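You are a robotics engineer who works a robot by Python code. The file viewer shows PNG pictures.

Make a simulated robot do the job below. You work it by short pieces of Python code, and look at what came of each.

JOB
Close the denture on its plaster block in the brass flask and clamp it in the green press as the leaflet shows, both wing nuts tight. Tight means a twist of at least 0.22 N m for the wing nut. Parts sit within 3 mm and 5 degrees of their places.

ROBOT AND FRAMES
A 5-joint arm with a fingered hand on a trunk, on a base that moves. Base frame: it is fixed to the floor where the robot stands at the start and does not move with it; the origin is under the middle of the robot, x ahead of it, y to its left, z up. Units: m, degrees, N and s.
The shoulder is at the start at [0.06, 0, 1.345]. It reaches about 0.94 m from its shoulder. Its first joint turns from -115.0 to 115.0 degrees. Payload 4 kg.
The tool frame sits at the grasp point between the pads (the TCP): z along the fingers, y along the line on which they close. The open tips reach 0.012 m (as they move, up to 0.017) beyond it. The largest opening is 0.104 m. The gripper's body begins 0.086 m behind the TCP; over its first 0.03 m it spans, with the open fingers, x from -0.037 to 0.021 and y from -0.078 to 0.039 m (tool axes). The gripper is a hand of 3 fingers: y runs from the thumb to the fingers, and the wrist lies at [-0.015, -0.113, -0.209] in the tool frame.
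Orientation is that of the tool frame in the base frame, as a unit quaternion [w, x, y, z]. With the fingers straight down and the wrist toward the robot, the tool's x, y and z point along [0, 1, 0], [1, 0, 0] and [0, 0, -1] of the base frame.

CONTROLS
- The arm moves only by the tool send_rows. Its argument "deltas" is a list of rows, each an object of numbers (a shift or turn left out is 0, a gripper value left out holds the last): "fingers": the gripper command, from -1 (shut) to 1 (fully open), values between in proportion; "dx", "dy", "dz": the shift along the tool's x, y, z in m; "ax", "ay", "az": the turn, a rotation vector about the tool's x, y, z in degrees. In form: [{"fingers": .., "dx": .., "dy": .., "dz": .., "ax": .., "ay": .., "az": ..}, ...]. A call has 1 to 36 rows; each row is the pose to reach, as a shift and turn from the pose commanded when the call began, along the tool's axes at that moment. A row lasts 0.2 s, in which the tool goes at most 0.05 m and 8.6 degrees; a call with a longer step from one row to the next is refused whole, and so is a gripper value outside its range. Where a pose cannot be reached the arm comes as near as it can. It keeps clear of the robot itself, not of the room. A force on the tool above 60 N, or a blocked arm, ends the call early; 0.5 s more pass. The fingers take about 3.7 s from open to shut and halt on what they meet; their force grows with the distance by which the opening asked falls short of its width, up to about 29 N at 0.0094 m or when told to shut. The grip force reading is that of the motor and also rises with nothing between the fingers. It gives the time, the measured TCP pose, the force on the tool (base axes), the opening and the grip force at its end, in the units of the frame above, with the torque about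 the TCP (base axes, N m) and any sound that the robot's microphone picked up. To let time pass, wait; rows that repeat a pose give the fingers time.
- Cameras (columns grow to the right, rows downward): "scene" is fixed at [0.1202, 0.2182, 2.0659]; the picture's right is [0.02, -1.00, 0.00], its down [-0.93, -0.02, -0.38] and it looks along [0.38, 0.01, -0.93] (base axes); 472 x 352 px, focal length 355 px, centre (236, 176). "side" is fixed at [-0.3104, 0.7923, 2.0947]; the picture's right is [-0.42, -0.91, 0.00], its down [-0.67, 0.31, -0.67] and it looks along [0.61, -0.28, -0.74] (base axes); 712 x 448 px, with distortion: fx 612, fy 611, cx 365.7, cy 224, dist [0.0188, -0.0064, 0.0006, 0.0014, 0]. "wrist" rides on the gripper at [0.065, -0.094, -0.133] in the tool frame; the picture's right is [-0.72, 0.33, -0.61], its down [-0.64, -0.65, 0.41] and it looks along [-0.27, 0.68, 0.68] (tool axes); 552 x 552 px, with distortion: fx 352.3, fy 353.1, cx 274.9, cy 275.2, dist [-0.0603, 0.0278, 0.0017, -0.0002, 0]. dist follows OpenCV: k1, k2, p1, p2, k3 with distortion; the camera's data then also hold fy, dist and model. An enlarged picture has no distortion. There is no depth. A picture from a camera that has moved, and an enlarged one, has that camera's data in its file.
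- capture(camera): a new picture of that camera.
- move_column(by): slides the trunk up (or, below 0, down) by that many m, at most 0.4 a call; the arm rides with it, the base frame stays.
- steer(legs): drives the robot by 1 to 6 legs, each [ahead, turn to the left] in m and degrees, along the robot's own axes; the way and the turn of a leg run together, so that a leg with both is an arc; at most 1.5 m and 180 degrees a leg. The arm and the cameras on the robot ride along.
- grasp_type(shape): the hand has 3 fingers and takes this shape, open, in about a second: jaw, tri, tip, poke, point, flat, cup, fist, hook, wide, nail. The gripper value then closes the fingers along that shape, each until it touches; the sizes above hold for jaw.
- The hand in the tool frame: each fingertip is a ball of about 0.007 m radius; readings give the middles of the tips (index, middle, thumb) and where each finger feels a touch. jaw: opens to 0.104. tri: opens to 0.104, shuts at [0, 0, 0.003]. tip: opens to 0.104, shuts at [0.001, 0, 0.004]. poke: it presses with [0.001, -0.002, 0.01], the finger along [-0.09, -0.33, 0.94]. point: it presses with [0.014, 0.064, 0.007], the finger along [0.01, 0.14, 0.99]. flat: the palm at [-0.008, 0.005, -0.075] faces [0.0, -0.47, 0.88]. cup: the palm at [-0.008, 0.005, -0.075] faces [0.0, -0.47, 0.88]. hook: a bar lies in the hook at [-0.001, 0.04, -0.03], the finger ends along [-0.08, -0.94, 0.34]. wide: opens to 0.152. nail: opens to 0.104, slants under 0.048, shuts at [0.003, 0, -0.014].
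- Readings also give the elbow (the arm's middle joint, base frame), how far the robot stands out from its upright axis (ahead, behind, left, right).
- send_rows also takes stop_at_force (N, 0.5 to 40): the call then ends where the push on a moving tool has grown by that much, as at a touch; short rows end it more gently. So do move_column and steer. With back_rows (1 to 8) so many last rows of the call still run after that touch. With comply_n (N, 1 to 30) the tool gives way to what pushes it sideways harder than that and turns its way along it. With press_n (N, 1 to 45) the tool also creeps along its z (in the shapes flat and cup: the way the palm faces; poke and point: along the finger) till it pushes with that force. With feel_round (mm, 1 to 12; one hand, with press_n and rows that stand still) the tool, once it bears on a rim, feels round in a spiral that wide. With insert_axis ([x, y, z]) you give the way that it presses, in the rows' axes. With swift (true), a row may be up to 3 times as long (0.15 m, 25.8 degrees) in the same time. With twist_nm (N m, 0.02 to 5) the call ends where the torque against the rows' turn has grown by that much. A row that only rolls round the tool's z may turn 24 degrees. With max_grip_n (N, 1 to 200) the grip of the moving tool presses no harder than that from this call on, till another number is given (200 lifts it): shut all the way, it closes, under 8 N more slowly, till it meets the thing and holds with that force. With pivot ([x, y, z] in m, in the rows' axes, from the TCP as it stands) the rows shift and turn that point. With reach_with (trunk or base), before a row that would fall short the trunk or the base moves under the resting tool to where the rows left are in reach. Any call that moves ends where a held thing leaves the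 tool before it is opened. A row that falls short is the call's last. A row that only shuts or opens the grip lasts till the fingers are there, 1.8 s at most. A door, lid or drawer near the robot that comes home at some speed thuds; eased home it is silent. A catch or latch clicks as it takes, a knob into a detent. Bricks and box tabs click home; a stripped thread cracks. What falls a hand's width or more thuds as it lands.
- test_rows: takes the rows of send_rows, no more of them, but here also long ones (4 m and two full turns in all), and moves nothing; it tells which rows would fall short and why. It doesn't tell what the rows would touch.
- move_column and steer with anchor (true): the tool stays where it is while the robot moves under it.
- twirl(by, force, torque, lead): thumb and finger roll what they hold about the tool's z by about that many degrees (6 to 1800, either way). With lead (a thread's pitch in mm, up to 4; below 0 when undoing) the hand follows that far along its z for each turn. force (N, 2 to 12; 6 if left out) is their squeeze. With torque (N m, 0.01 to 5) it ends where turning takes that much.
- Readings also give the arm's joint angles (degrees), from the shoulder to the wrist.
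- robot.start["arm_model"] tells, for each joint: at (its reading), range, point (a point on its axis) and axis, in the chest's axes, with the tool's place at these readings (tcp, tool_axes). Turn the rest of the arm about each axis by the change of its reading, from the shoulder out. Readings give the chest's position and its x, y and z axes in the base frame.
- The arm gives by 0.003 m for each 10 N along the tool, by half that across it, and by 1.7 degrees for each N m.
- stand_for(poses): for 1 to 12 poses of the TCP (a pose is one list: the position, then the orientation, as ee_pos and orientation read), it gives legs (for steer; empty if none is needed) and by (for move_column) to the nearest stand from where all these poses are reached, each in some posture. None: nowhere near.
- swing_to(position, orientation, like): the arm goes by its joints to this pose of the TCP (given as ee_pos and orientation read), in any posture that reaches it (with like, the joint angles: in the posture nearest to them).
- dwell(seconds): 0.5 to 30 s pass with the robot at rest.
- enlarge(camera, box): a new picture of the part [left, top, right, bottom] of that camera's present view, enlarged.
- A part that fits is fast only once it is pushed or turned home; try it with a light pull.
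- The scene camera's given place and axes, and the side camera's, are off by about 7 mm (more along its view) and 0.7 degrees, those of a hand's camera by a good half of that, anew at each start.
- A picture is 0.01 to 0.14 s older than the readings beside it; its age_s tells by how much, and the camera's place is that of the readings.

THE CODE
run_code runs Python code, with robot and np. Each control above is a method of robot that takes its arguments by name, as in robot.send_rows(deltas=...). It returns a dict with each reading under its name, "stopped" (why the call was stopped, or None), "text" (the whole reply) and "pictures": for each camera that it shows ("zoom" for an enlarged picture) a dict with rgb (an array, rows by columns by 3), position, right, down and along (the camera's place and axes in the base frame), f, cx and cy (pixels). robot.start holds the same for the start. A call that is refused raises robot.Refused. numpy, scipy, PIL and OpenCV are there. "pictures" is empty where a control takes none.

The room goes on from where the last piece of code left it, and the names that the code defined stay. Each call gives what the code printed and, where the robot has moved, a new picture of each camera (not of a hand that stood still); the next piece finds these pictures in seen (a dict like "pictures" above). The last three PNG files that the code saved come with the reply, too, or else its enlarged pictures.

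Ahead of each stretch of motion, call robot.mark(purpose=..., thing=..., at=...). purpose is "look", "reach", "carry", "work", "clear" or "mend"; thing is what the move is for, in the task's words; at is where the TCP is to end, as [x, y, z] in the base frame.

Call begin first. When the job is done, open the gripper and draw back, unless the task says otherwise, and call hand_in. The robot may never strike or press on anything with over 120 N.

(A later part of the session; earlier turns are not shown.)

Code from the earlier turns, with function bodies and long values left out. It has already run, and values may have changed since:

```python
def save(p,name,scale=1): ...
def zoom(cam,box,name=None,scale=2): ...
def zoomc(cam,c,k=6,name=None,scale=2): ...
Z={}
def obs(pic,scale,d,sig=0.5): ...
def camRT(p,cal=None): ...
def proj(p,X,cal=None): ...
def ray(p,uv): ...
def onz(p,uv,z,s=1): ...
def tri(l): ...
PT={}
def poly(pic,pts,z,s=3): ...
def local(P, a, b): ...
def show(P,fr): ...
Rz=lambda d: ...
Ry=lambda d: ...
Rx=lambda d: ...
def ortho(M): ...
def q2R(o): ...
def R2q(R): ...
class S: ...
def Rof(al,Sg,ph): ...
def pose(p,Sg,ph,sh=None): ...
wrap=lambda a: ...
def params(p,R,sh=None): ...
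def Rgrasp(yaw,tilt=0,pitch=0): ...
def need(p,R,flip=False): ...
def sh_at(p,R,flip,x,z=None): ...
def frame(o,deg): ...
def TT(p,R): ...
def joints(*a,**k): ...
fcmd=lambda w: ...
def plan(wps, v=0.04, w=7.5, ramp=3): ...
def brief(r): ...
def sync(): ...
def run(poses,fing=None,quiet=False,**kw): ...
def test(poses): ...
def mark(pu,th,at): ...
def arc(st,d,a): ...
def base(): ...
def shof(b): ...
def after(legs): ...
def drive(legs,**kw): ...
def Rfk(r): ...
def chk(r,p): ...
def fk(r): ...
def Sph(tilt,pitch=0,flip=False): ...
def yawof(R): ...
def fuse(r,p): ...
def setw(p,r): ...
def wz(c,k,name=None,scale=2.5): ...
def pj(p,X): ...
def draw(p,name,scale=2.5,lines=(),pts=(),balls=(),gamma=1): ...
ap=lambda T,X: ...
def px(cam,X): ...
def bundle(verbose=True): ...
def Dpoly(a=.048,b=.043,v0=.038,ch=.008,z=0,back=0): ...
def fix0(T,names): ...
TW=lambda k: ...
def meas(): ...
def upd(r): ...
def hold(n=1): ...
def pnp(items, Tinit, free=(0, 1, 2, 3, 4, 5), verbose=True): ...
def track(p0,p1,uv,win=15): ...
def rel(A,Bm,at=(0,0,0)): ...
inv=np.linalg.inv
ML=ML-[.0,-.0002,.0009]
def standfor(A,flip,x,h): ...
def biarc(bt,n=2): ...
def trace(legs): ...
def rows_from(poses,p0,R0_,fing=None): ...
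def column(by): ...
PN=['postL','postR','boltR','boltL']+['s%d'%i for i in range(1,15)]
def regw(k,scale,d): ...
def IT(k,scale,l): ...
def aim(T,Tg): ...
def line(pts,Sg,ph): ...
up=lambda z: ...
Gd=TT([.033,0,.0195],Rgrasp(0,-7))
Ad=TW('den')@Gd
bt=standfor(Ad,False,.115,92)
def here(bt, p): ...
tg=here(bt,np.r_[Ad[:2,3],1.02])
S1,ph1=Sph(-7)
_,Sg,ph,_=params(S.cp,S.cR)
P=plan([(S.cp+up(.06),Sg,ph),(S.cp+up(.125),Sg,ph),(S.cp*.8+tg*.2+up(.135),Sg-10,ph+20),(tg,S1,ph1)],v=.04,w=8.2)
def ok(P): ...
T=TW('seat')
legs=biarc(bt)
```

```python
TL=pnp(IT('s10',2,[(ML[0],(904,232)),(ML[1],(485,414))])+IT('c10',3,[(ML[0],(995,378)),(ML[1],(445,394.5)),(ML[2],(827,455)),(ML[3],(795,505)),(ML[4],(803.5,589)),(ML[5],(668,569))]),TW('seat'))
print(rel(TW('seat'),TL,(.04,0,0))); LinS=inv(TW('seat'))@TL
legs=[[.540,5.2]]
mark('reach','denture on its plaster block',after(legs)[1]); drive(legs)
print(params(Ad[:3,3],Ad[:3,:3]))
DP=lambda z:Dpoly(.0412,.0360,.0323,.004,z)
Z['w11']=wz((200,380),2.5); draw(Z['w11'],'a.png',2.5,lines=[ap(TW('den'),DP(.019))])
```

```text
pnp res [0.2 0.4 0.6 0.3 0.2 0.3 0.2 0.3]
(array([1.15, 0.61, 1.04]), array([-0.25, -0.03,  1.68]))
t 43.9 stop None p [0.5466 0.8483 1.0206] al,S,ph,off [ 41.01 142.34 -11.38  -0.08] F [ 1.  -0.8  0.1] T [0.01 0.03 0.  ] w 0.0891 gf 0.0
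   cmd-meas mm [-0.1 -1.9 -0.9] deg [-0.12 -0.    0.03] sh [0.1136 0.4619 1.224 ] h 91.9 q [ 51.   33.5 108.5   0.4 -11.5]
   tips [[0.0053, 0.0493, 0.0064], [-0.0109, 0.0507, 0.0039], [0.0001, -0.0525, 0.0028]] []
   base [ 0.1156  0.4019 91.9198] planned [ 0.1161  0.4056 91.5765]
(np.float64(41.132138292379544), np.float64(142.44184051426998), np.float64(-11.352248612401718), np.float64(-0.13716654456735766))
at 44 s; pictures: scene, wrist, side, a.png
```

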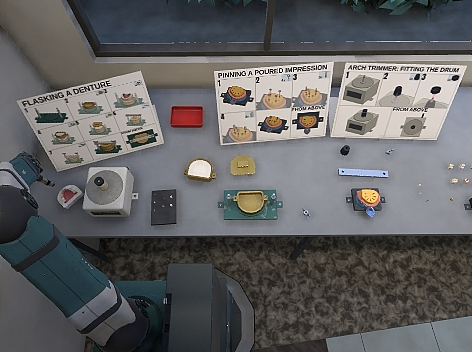

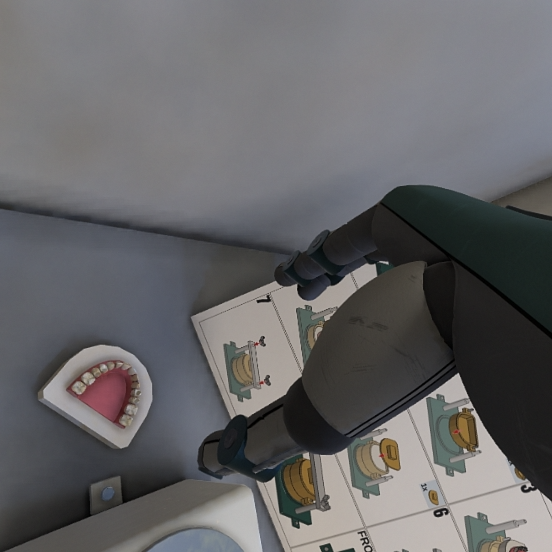

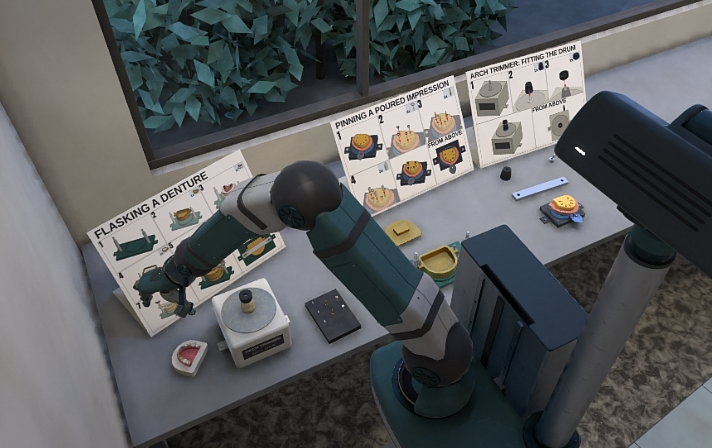

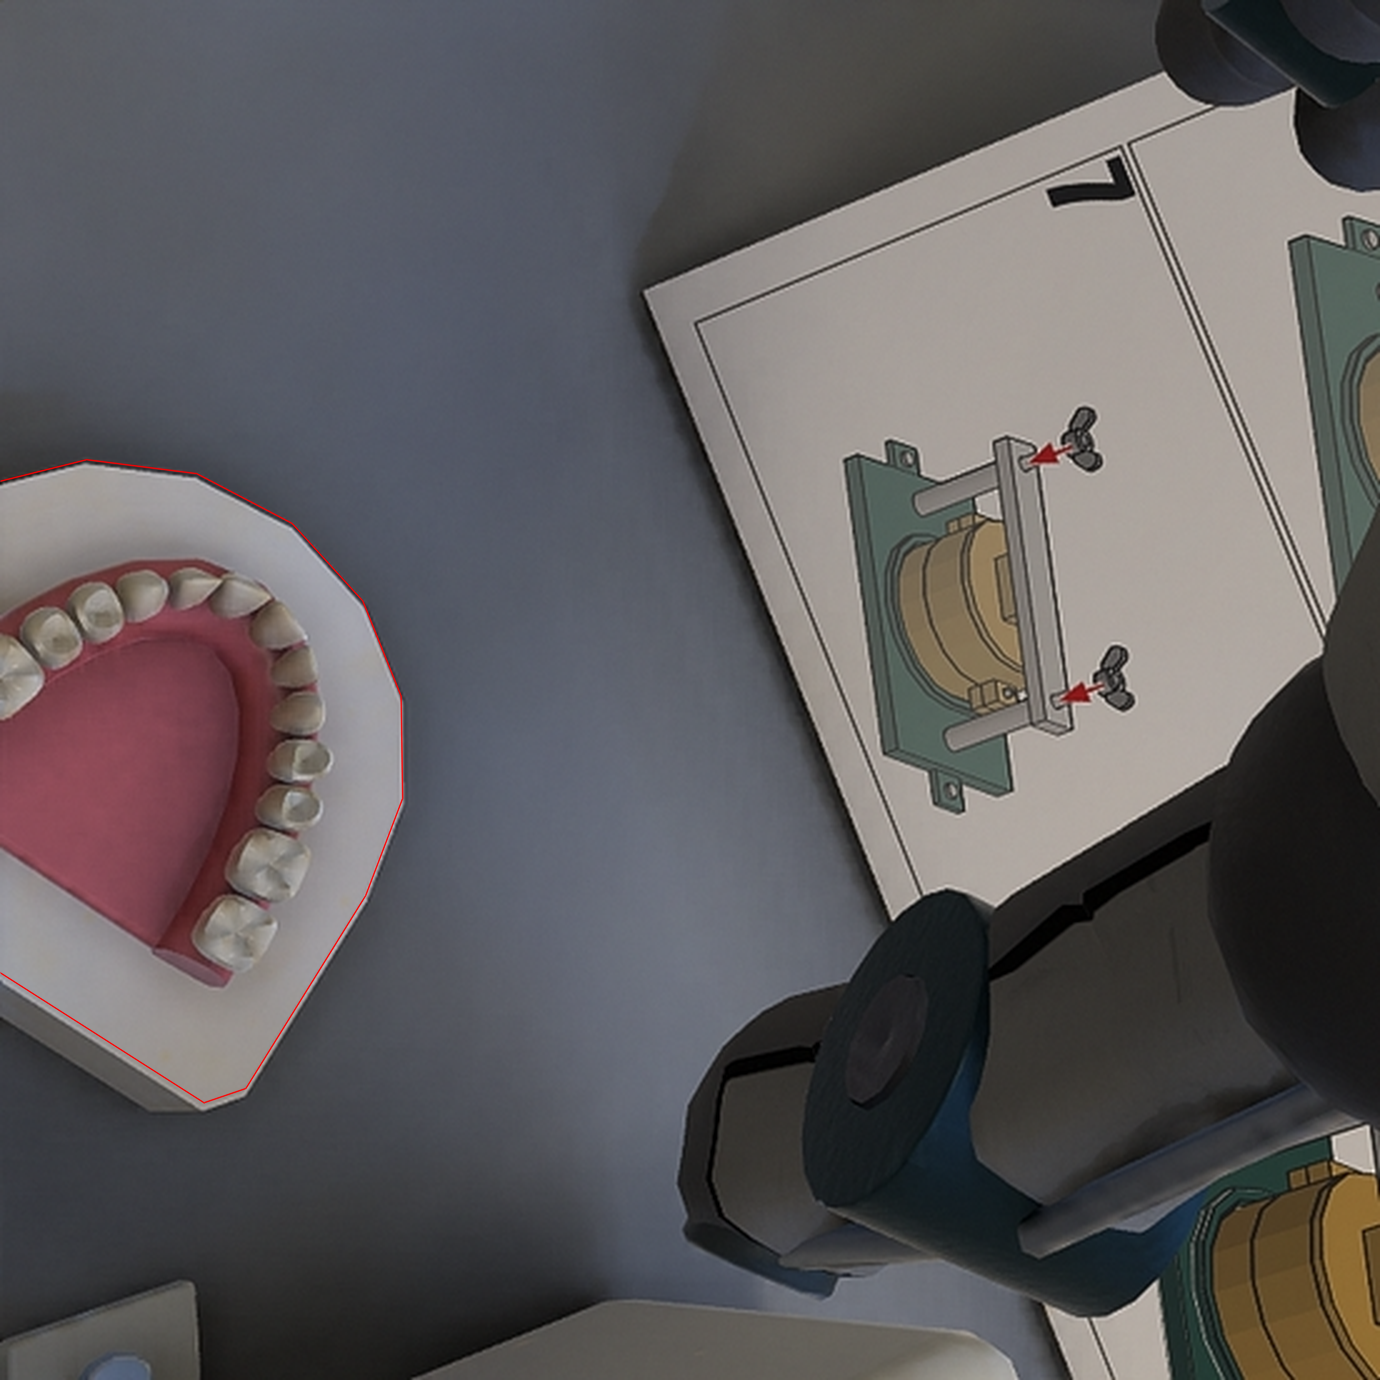

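```python
Z['w11b']=wz((100,395),3.5)
pg=ap(TW('den'),[.0345,-.0015,.019]); print(pg)
P=plan([(pg+up(.03),S1,ph1),(pg,S1,ph1)],v=.03,ramp=4); assert ok(P)
mark('reach','denture on its plaster block',pg)
run(P,fing=fcmd(.084))
print(ap(inv(TW('den'))@TT(S.p,S.R),S.tips))
Z['w12']=wz((270,360),2); draw(Z['w12'],'a.png',2.5,lines=[ap(TW('den'),DP(.019))])
draw(Z['w11b'],'b.png',2,lines=[ap(TW('den'),DP(.019))])
```

```text
[0.5498 0.8509 0.8203]
10 rows [ 50.9538  34.4219  98.6213 -18.003  -11.5661   0.4656] [ 51.0573  61.8233 108.6298  -0.6342 -11.5306   0.5092] True
t 46.3 stop None p [0.5507 0.853  0.8202] al,S,ph,off [ 41.06 142.37 -11.36  -0.03] F [ 0.2 -0.2 -0.2] T [-0.03 -0.01  0.01] w 0.0821 gf 0.1
   cmd-meas mm [-0.9 -2.1  0.1] deg [-0.11  0.01  0.07] sh [0.1136 0.4621 1.224 ] h 91.9 q [ 50.9  61.9  98.3 -17.8 -11.3]
   tips [[0.0054, 0.0488, 0.0036], [-0.0108, 0.0487, 0.0036], [0.0002, -0.0499, 0.0039]] ["joints allow a turn about the tool's z of: [0.0, 0.0]"]
[[ 0.0855  0.0041  0.0147]
 [ 0.0854 -0.012   0.0167]
 [-0.0132 -0.0011  0.0149]]
at 46 s; pictures: scene, wrist, side, a.png, b.png
```

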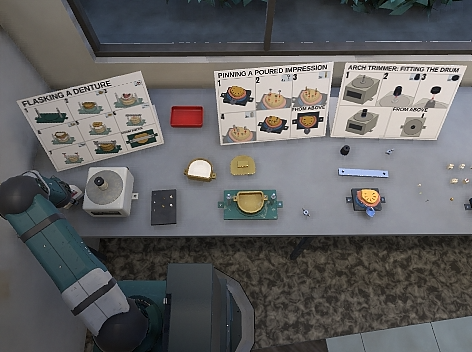

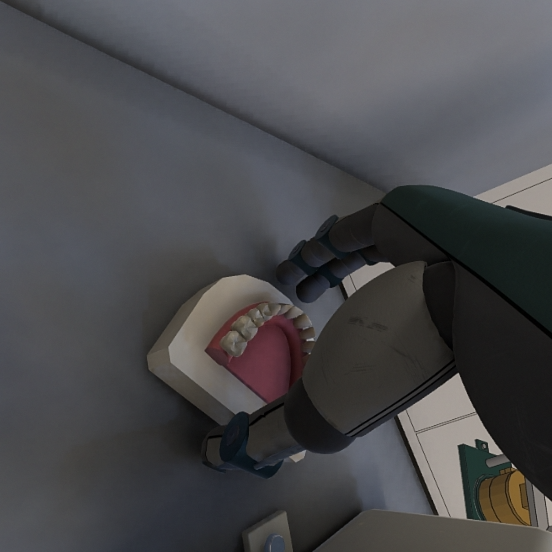

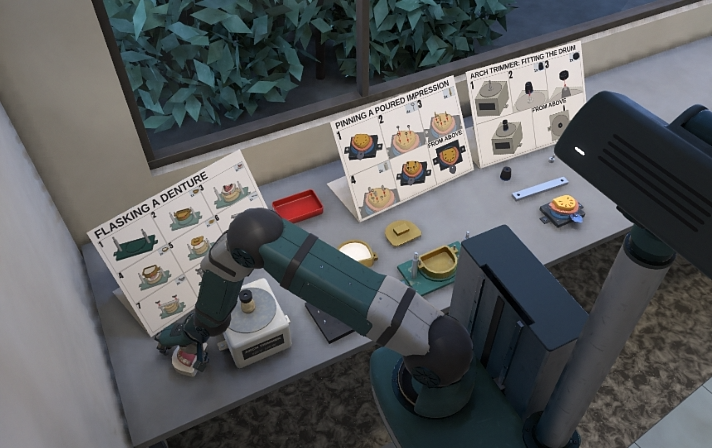

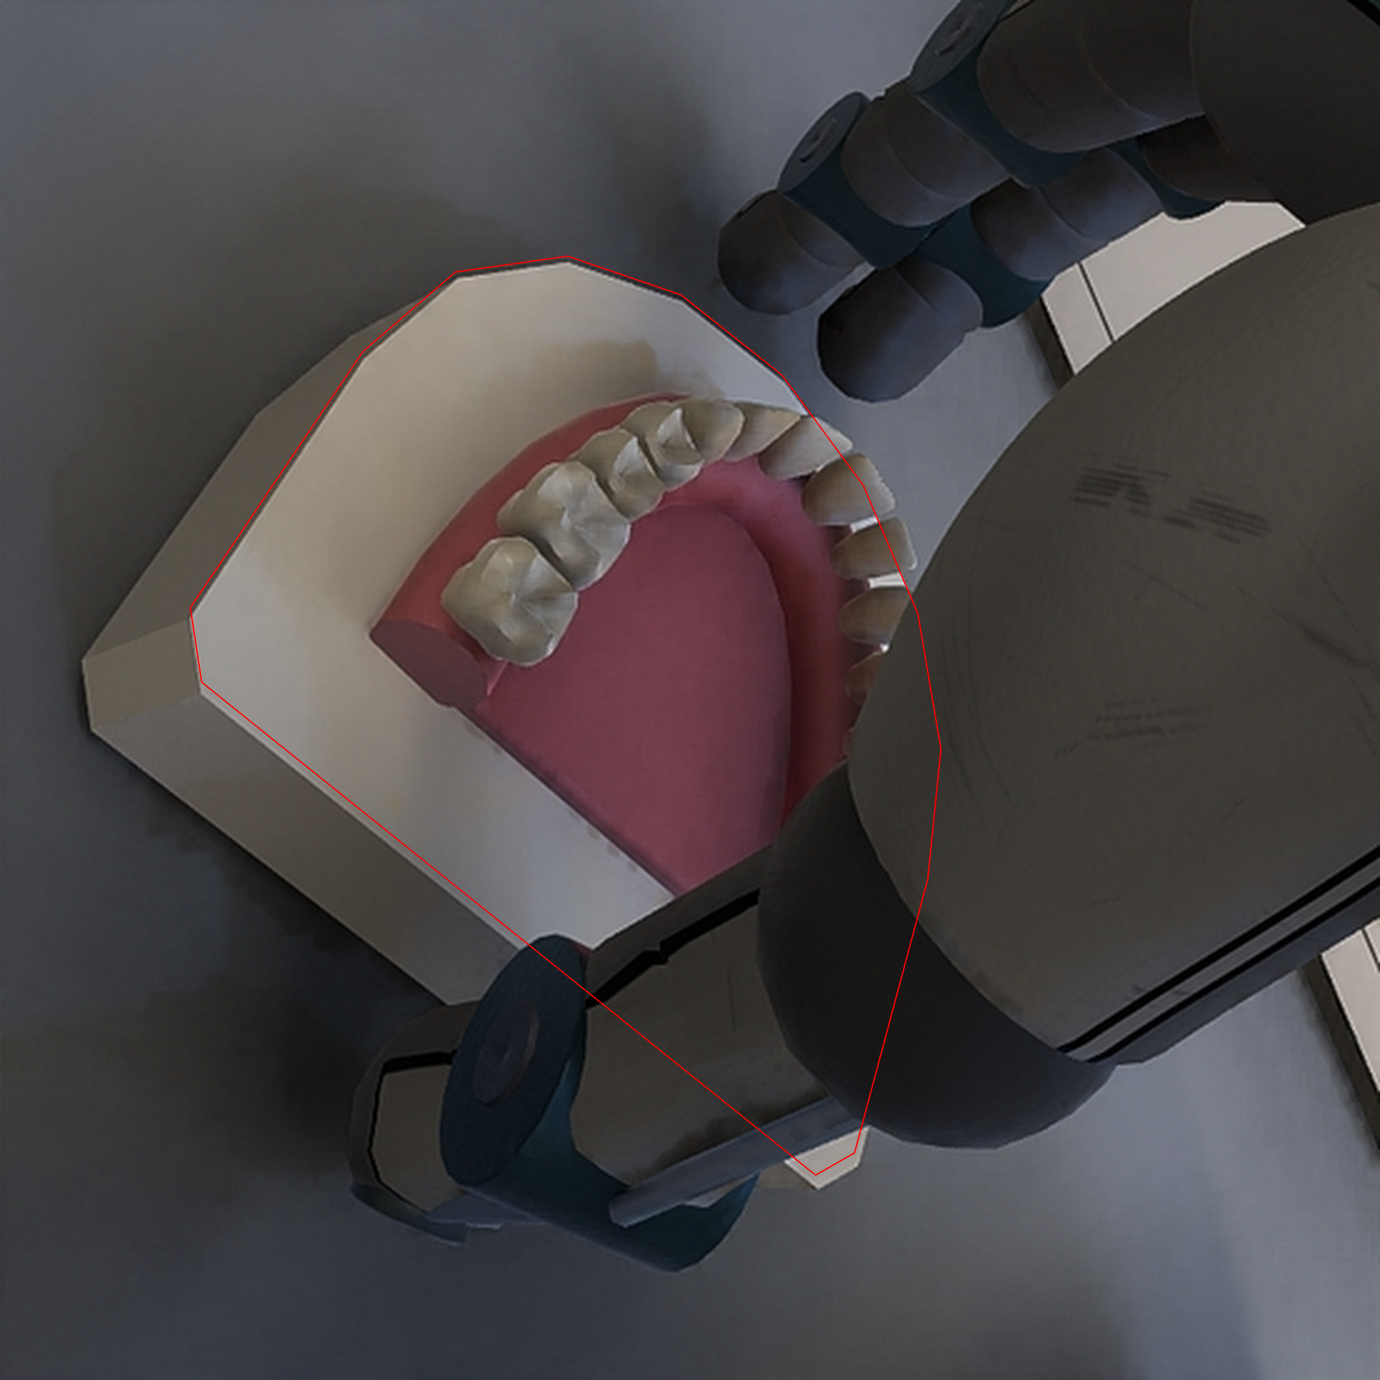

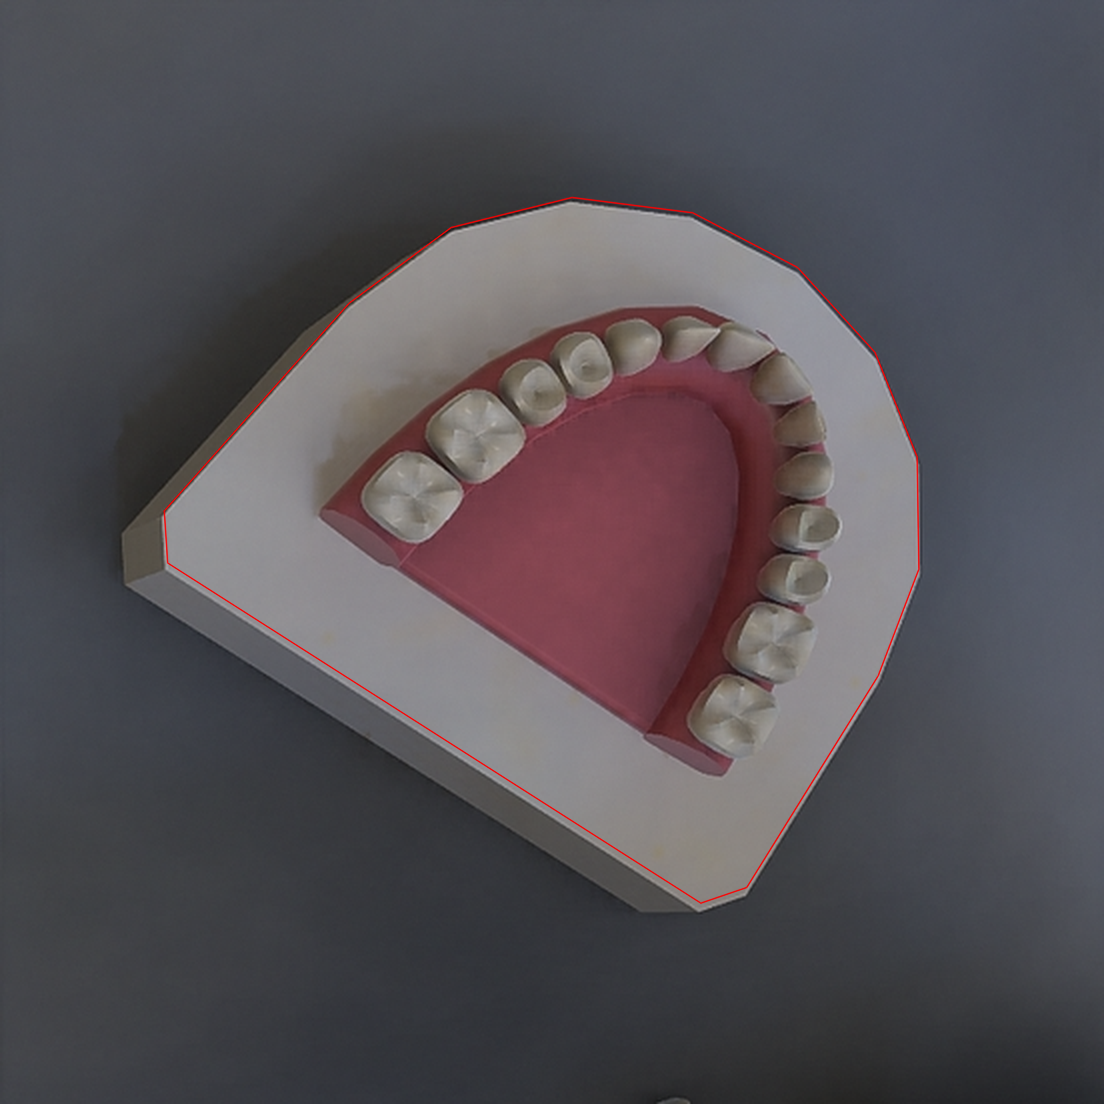

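```python
S.cp=S.p.copy()
p1=S.cp+TW('den')[:3,:3]@[-.0012,.001,-.0007]
r=run(line([p1,p1],S1,ph1),fing=[fcmd(.078),-1],max_grip_n=15)
print(ap(inv(TW('den'))@TT(S.p,S.R),S.tips))
Z['w13']=wz((270,360),2); draw(Z['w13'],'a.png',2.5,gamma=.7)
V=DP(.019); Vb=DP(0)
Td=pnp(IT('w11b',2,[(V[0],(699,911)),(V[1],(165,568)),(V[2],(163,516)),(V[4],(451,232)),(V[5],(571,202)),(V[6],(692,217)),(V[7],(799,273)),(V[9],(917,468)),(V[10],(919,575)),(V[12],(746,895)),(Vb[1],(125,585)),(Vb[2],(122,536)),(Vb[0],(639,911))])+IT('w12',2.5,[(V[0],(820,1189)),(V[1],(200,692)),(V[2],(190,616)),(V[4],(458,279)),(V[5],(568,263)),(V[6],(681,301)),(V[12],(858,1166)),(Vb[1],(91,731)),(Vb[2],(82,661))]),TW('den'))
print(rel(TW('den'),Td,(.03,0,0)))
```

```text
t 48.3 stop None p [0.5491 0.853  0.8202] al,S,ph,off [ 41.16 142.41 -11.24  -0.03] F [ 0.6  0.8 -0.3] T [-0.04  0.05  0.02] w 0.0615 gf 14.7
   cmd-meas mm [ 0.1 -0.3 -0.8] deg [-0.13 -0.08  0.22] sh [0.1137 0.4621 1.224 ] h 91.9 q [ 50.8  61.8  98.6 -18.  -11.3]
   tips [[0.0068, 0.0327, 0.0033], [-0.0103, 0.0333, 0.0039], [0.0001, -0.0443, 0.0027]] ['touch: [[0.0063, 0.0289, 0.0043], [-0.0098, 0.0283, 0.004], [0.0011, -0.039, 0.0027]]', "joints allow a turn about the tool's z of: [0.0, 0.0]"]
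[[ 0.0684  0.0068  0.0149]
 [ 0.069  -0.0103  0.0163]
 [-0.0086  0.0002  0.0162]]
pnp res [0.6 0.7 0.4 0.6 0.9 1.1 0.4 2.3 0.6 0.2 0.8 0.8 0.6 1.2 0.7 0.2 0.6 0.5 0.9 1.  2.3 2.4]
(array([-0.71, -0.49,  0.3 ]), array([-0.34,  0.04, -0.2 ]))
at 48 s; pictures: scene, wrist, side, a.png
```

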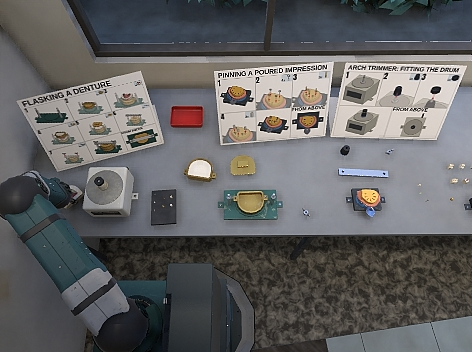

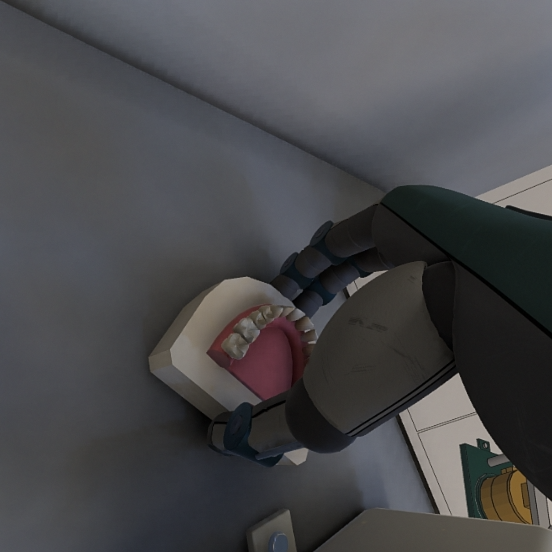

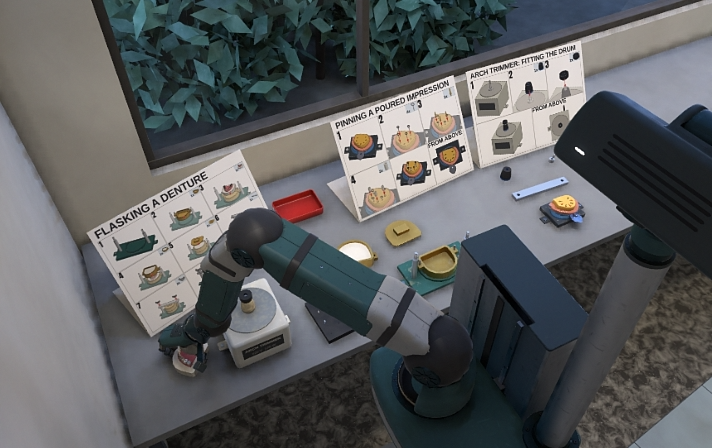

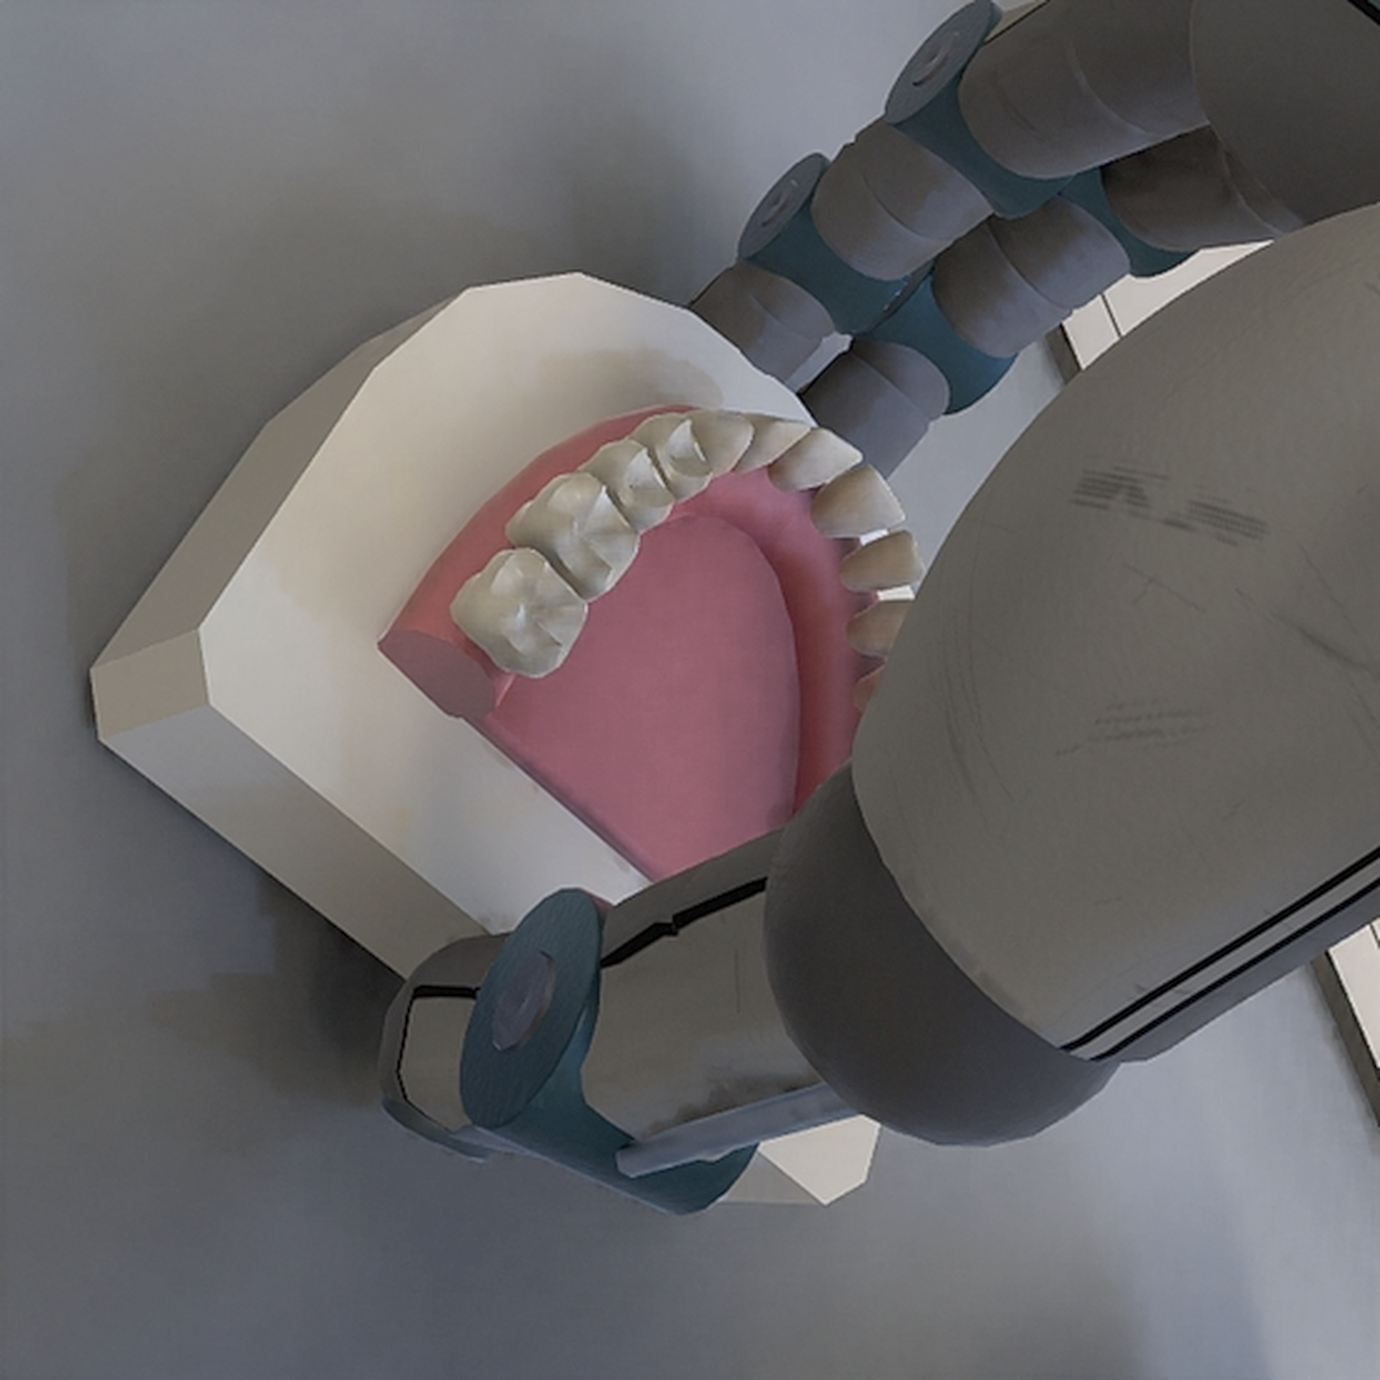

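```python
MD=[V[0],V[1],V[2],V[4],V[5],V[6],V[12],Vb[1],Vb[2]]
uv=np.array([(828,1204),(209,704),(199,627),(468,289),(579,272),(692,311),(867,1181),(99,740),(90,670)])/2.5
T=pnp([(Z['w13'],X,u) for X,u in zip(MD,uv)],Td); print(rel(Td,T,(.03,0,0))); H=inv(Z['w13']['tool'])@T
uvt=np.array([(209,704),(199,627),(379,644),(522,612),(575,525),(862,462),(768,465),(845,585)])/2.5
mark('carry','denture on its plaster block',S.cp+up(.2))
run(line([S.cp+up(z) for z in (.004,.012,.024,.035)],S1,ph1))
Z['w14']=wz((270,360),2); t=track(Z['w13'],Z['w14'],uvt,21); print(t[:,:2]-uvt,t[:,2])
if np.median(np.abs(t[:,:2]-uvt))<2:
    P=plan([(S.cp+up(.14),S1,ph1),([.58,.80,1.025],S1,ph1)],v=.035); assert ok(P); run(P)
    Z['w15']=wz((270,360),2); t=track(Z['w13'],Z['w15'],uvt,21); print(t[:,:2]-uvt,t[:,2])
TDg=TW('seat')@frame(LinS[:3,3]*[1,1,.5],1.68)@frame([.0064,0,.0045],0)
A=TDg@inv(H); bt=standfor(A,True,.12,92); print(bt,need(A[:3,3],A[:3,:3],True),joints(A[:3,3],A[:3,:3],shof(bt),92))
```

```text
pnp res [0.6 0.8 0.1 0.2 0.9 1.2 0.5 1.8 1.8]
(array([-1.69,  0.06,  0.74]), array([-0.09, -0.25, -0.36]))
t 49.5 stop None p [0.5486 0.853  0.8553] al,S,ph,off [ 41.21 142.31 -11.23  -0.11] F [ 0.3  0.2 -2.1] T [ 0.01 -0.01  0.01] w 0.0615 gf 14.9
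   cmd-meas mm [ 0.6 -0.3 -0.8] deg [-0.16  0.03  0.23] sh [0.1137 0.4622 1.224 ] h 91.9 q [ 50.8  56.6 101.6 -15.9 -11.3]
   tips [[0.0068, 0.0327, 0.0033], [-0.0103, 0.0333, 0.0039], [0.0001, -0.0443, 0.0027]] ['touch: [[0.0063, 0.0293, 0.0038], [-0.0101, 0.0278, 0.0045], [-0.0001, -0.039, 0.0024]]', "joints allow a turn about the tool's z of: [0.0, 0.0]"]
[[-1.0625 -0.3125]
 [-0.9375 -0.3125]
 [-0.9375 -0.0625]
 [-0.5625 -0.0625]
 [-0.3125 -0.0625]
 [-0.5625  0.5625]
 [-0.4375  0.3125]
 [-0.4375  0.3125]] [0.9963 0.9994 0.993  0.886  0.9448 0.9956 0.991  0.9512]
9 rows [ 50.7547  32.4712 102.0982 -14.9059 -11.5376   0.4621] [ 56.7312  55.2493 109.3992   0.5712 -11.5306   0.4945] True
t 52.5 stop None p [0.5788 0.7988 1.0252] al,S,ph,off [ 35.15 142.57 -11.4   -0.06] F [-0.2 -1.  -1.6] T [ 0.01 -0.01  0.02] w 0.0613 gf 14.6
   cmd-meas mm [ 1.2  1.2 -0.2] deg [ 0.05 -0.12  0.15] sh [0.1138 0.4622 1.224 ] h 91.9 q [ 56.8  32.2 109.7   0.7 -11.5]
   tips [[0.0068, 0.0327, 0.0033], [-0.0103, 0.0333, 0.0039], [-0.0007, -0.044, 0.0029]] ['touch: [[0.0053, 0.0285, 0.0043], [-0.0111, 0.0285, 0.004], [-0.0004, -0.0391, 0.0027]]', "joints allow a turn about the tool's z of: [0.0, 0.0]"]
[[ 0.4375  4.8125]
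 [ 0.3125  4.6875]
 [ 0.4375  3.8125]
 [23.6875  3.4375]
 [ 0.0625  3.6875]
 [-0.3125  1.3125]
 [-0.3125  1.5625]
 [ 0.4375  0.5625]] [0.9856 0.9852 0.9921 0.6102 0.8916 0.9909 0.973  0.9539]
[ 0.1221  0.1524 92.    ] (array([0.6431, 0.1752, 1.0454]), np.float64(-4.064845414299157)) [ 96.0648  64.1092  87.2473  65.9534 169.3683   0.554 ]
at 52 s; pictures: scene, wrist, side, 108_zoom.png, 111_zoom.png
```

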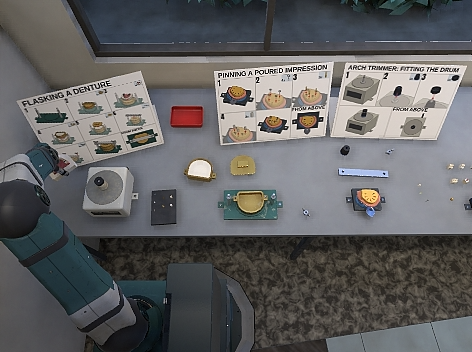

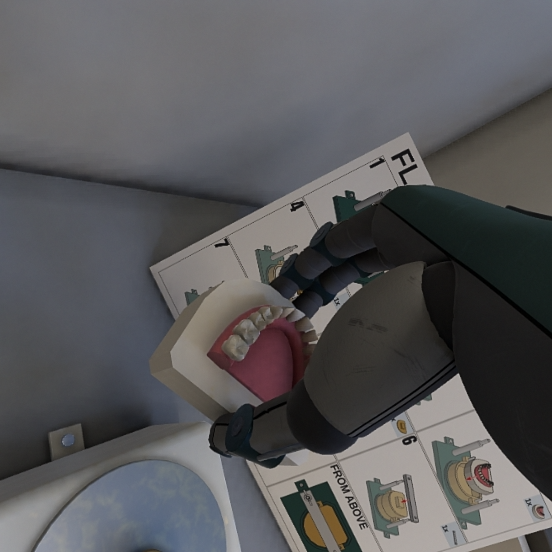

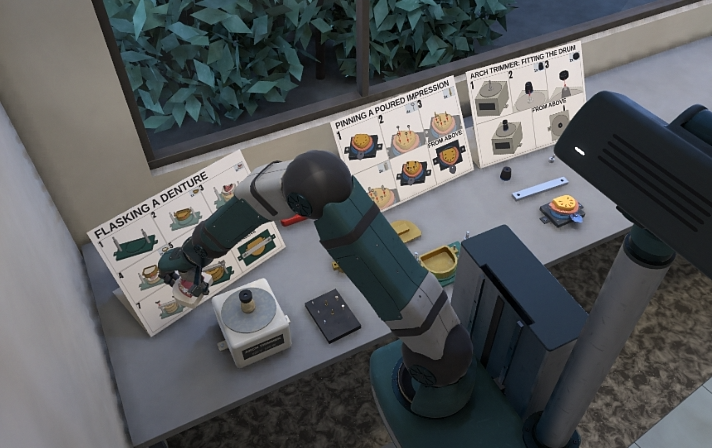

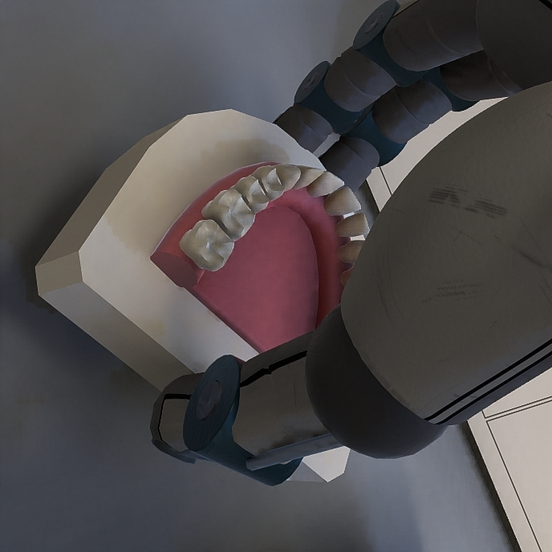

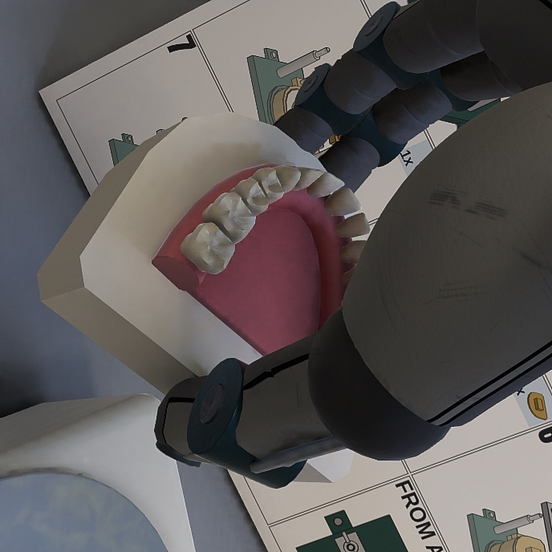

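```python
legs=[[-(base()[1]-bt[1]-.003),0]]
mark('carry','denture on its plaster block',after(legs)[1]); drive(legs)
al,S2,ph2,off=params(A[:3,3],A[:3,:3]); print(al,S2,ph2,off)
P=plan([(np.r_[A[:2,3]+[.004,.02],.99],S2-6,ph2-14),(np.r_[A[:2,3],.945],S2,ph2),(A[:3,3]+up(.045),S2,ph2)],v=.035,w=8.0,ramp=3); assert ok(P)
mark('carry','denture on its plaster block',A[:3,3]); run(P)
Z['w16']=wz((240,340),1.25); T=Z['w16']['tool']@H; TL=TW('seat')@LinS
draw(Z['w16'],'a.png',2.5,pts=list(ap(TL,ML[:2]))+[PT[n] for n in PN[:4]],gamma=.8)
Z['s16']=zoomc('side',px('side',S.p),6); draw(Z['s16'],'b.png',2,lines=[ap(T,V)],gamma=.8)
print(rel(TDg,T,(.03,0,0)))
```

```text
t 54.8 stop None p [0.5868 0.5513 1.0249] al,S,ph,off [ 35.14 142.6  -11.51  -0.05] F [ 0.3  0.5 -1.2] T [ 0.01  0.01 -0.01] w 0.0604 gf 15.3
   cmd-meas mm [ 1.2  1.2 -0.2] deg [ 0.05 -0.12  0.15] sh [0.1211 0.2143 1.2234] h 91.9 q [ 56.8  32.2 109.6   0.7 -11.5]
   tips [[0.0068, 0.0327, 0.0033], [-0.0103, 0.0333, 0.0039], [0.0011, -0.0446, 0.0028]] ['touch: [[0.0039, 0.0293, 0.0037], [-0.0097, 0.0279, 0.0041], [0.0016, -0.0387, 0.003]]']
   base [ 0.1231  0.1543 91.9313] planned [ 0.1239  0.1555 91.8853]
-4.2822846429779915 217.3097418894889 169.19532644890677 -0.13179545796808295
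33 rows [57.3039 27.4905 90.9158  1.6772 -9.5546  0.4419] [ 96.2891  57.6557 113.7696  74.4094 169.1953   0.5401] True
t 61.9 stop None p [0.5279 0.174  0.8817] al,S,ph,off [ -4.48 217.39 168.98   0.01] F [-0.6  0.8 -2.1] T [0.   0.03 0.02] w 0.0602 gf 15.2
   cmd-meas mm [ 1.9  0.9 -1.2] deg [-0.14 -0.07 -0.05] sh [0.1212 0.2139 1.2234] h 91.9 q [ 96.4  57.3  91.6  68.5 169. ]
   tips [[0.0068, 0.0327, 0.0033], [-0.0094, 0.0316, 0.0042], [-0.0009, -0.0444, 0.003]] ['touch: [[0.0048, 0.0278, 0.0042], [-0.0089, 0.028, 0.0039], [0.0004, -0.0392, 0.003]]', "joints allow a turn about the tool's z of: [0.0, 0.0]"]
(array([ 2.02,  0.72, 46.21]), array([-0.25, -0.04, -0.11]))
at 62 s; pictures: scene, wrist, side, a.png, b.png
```

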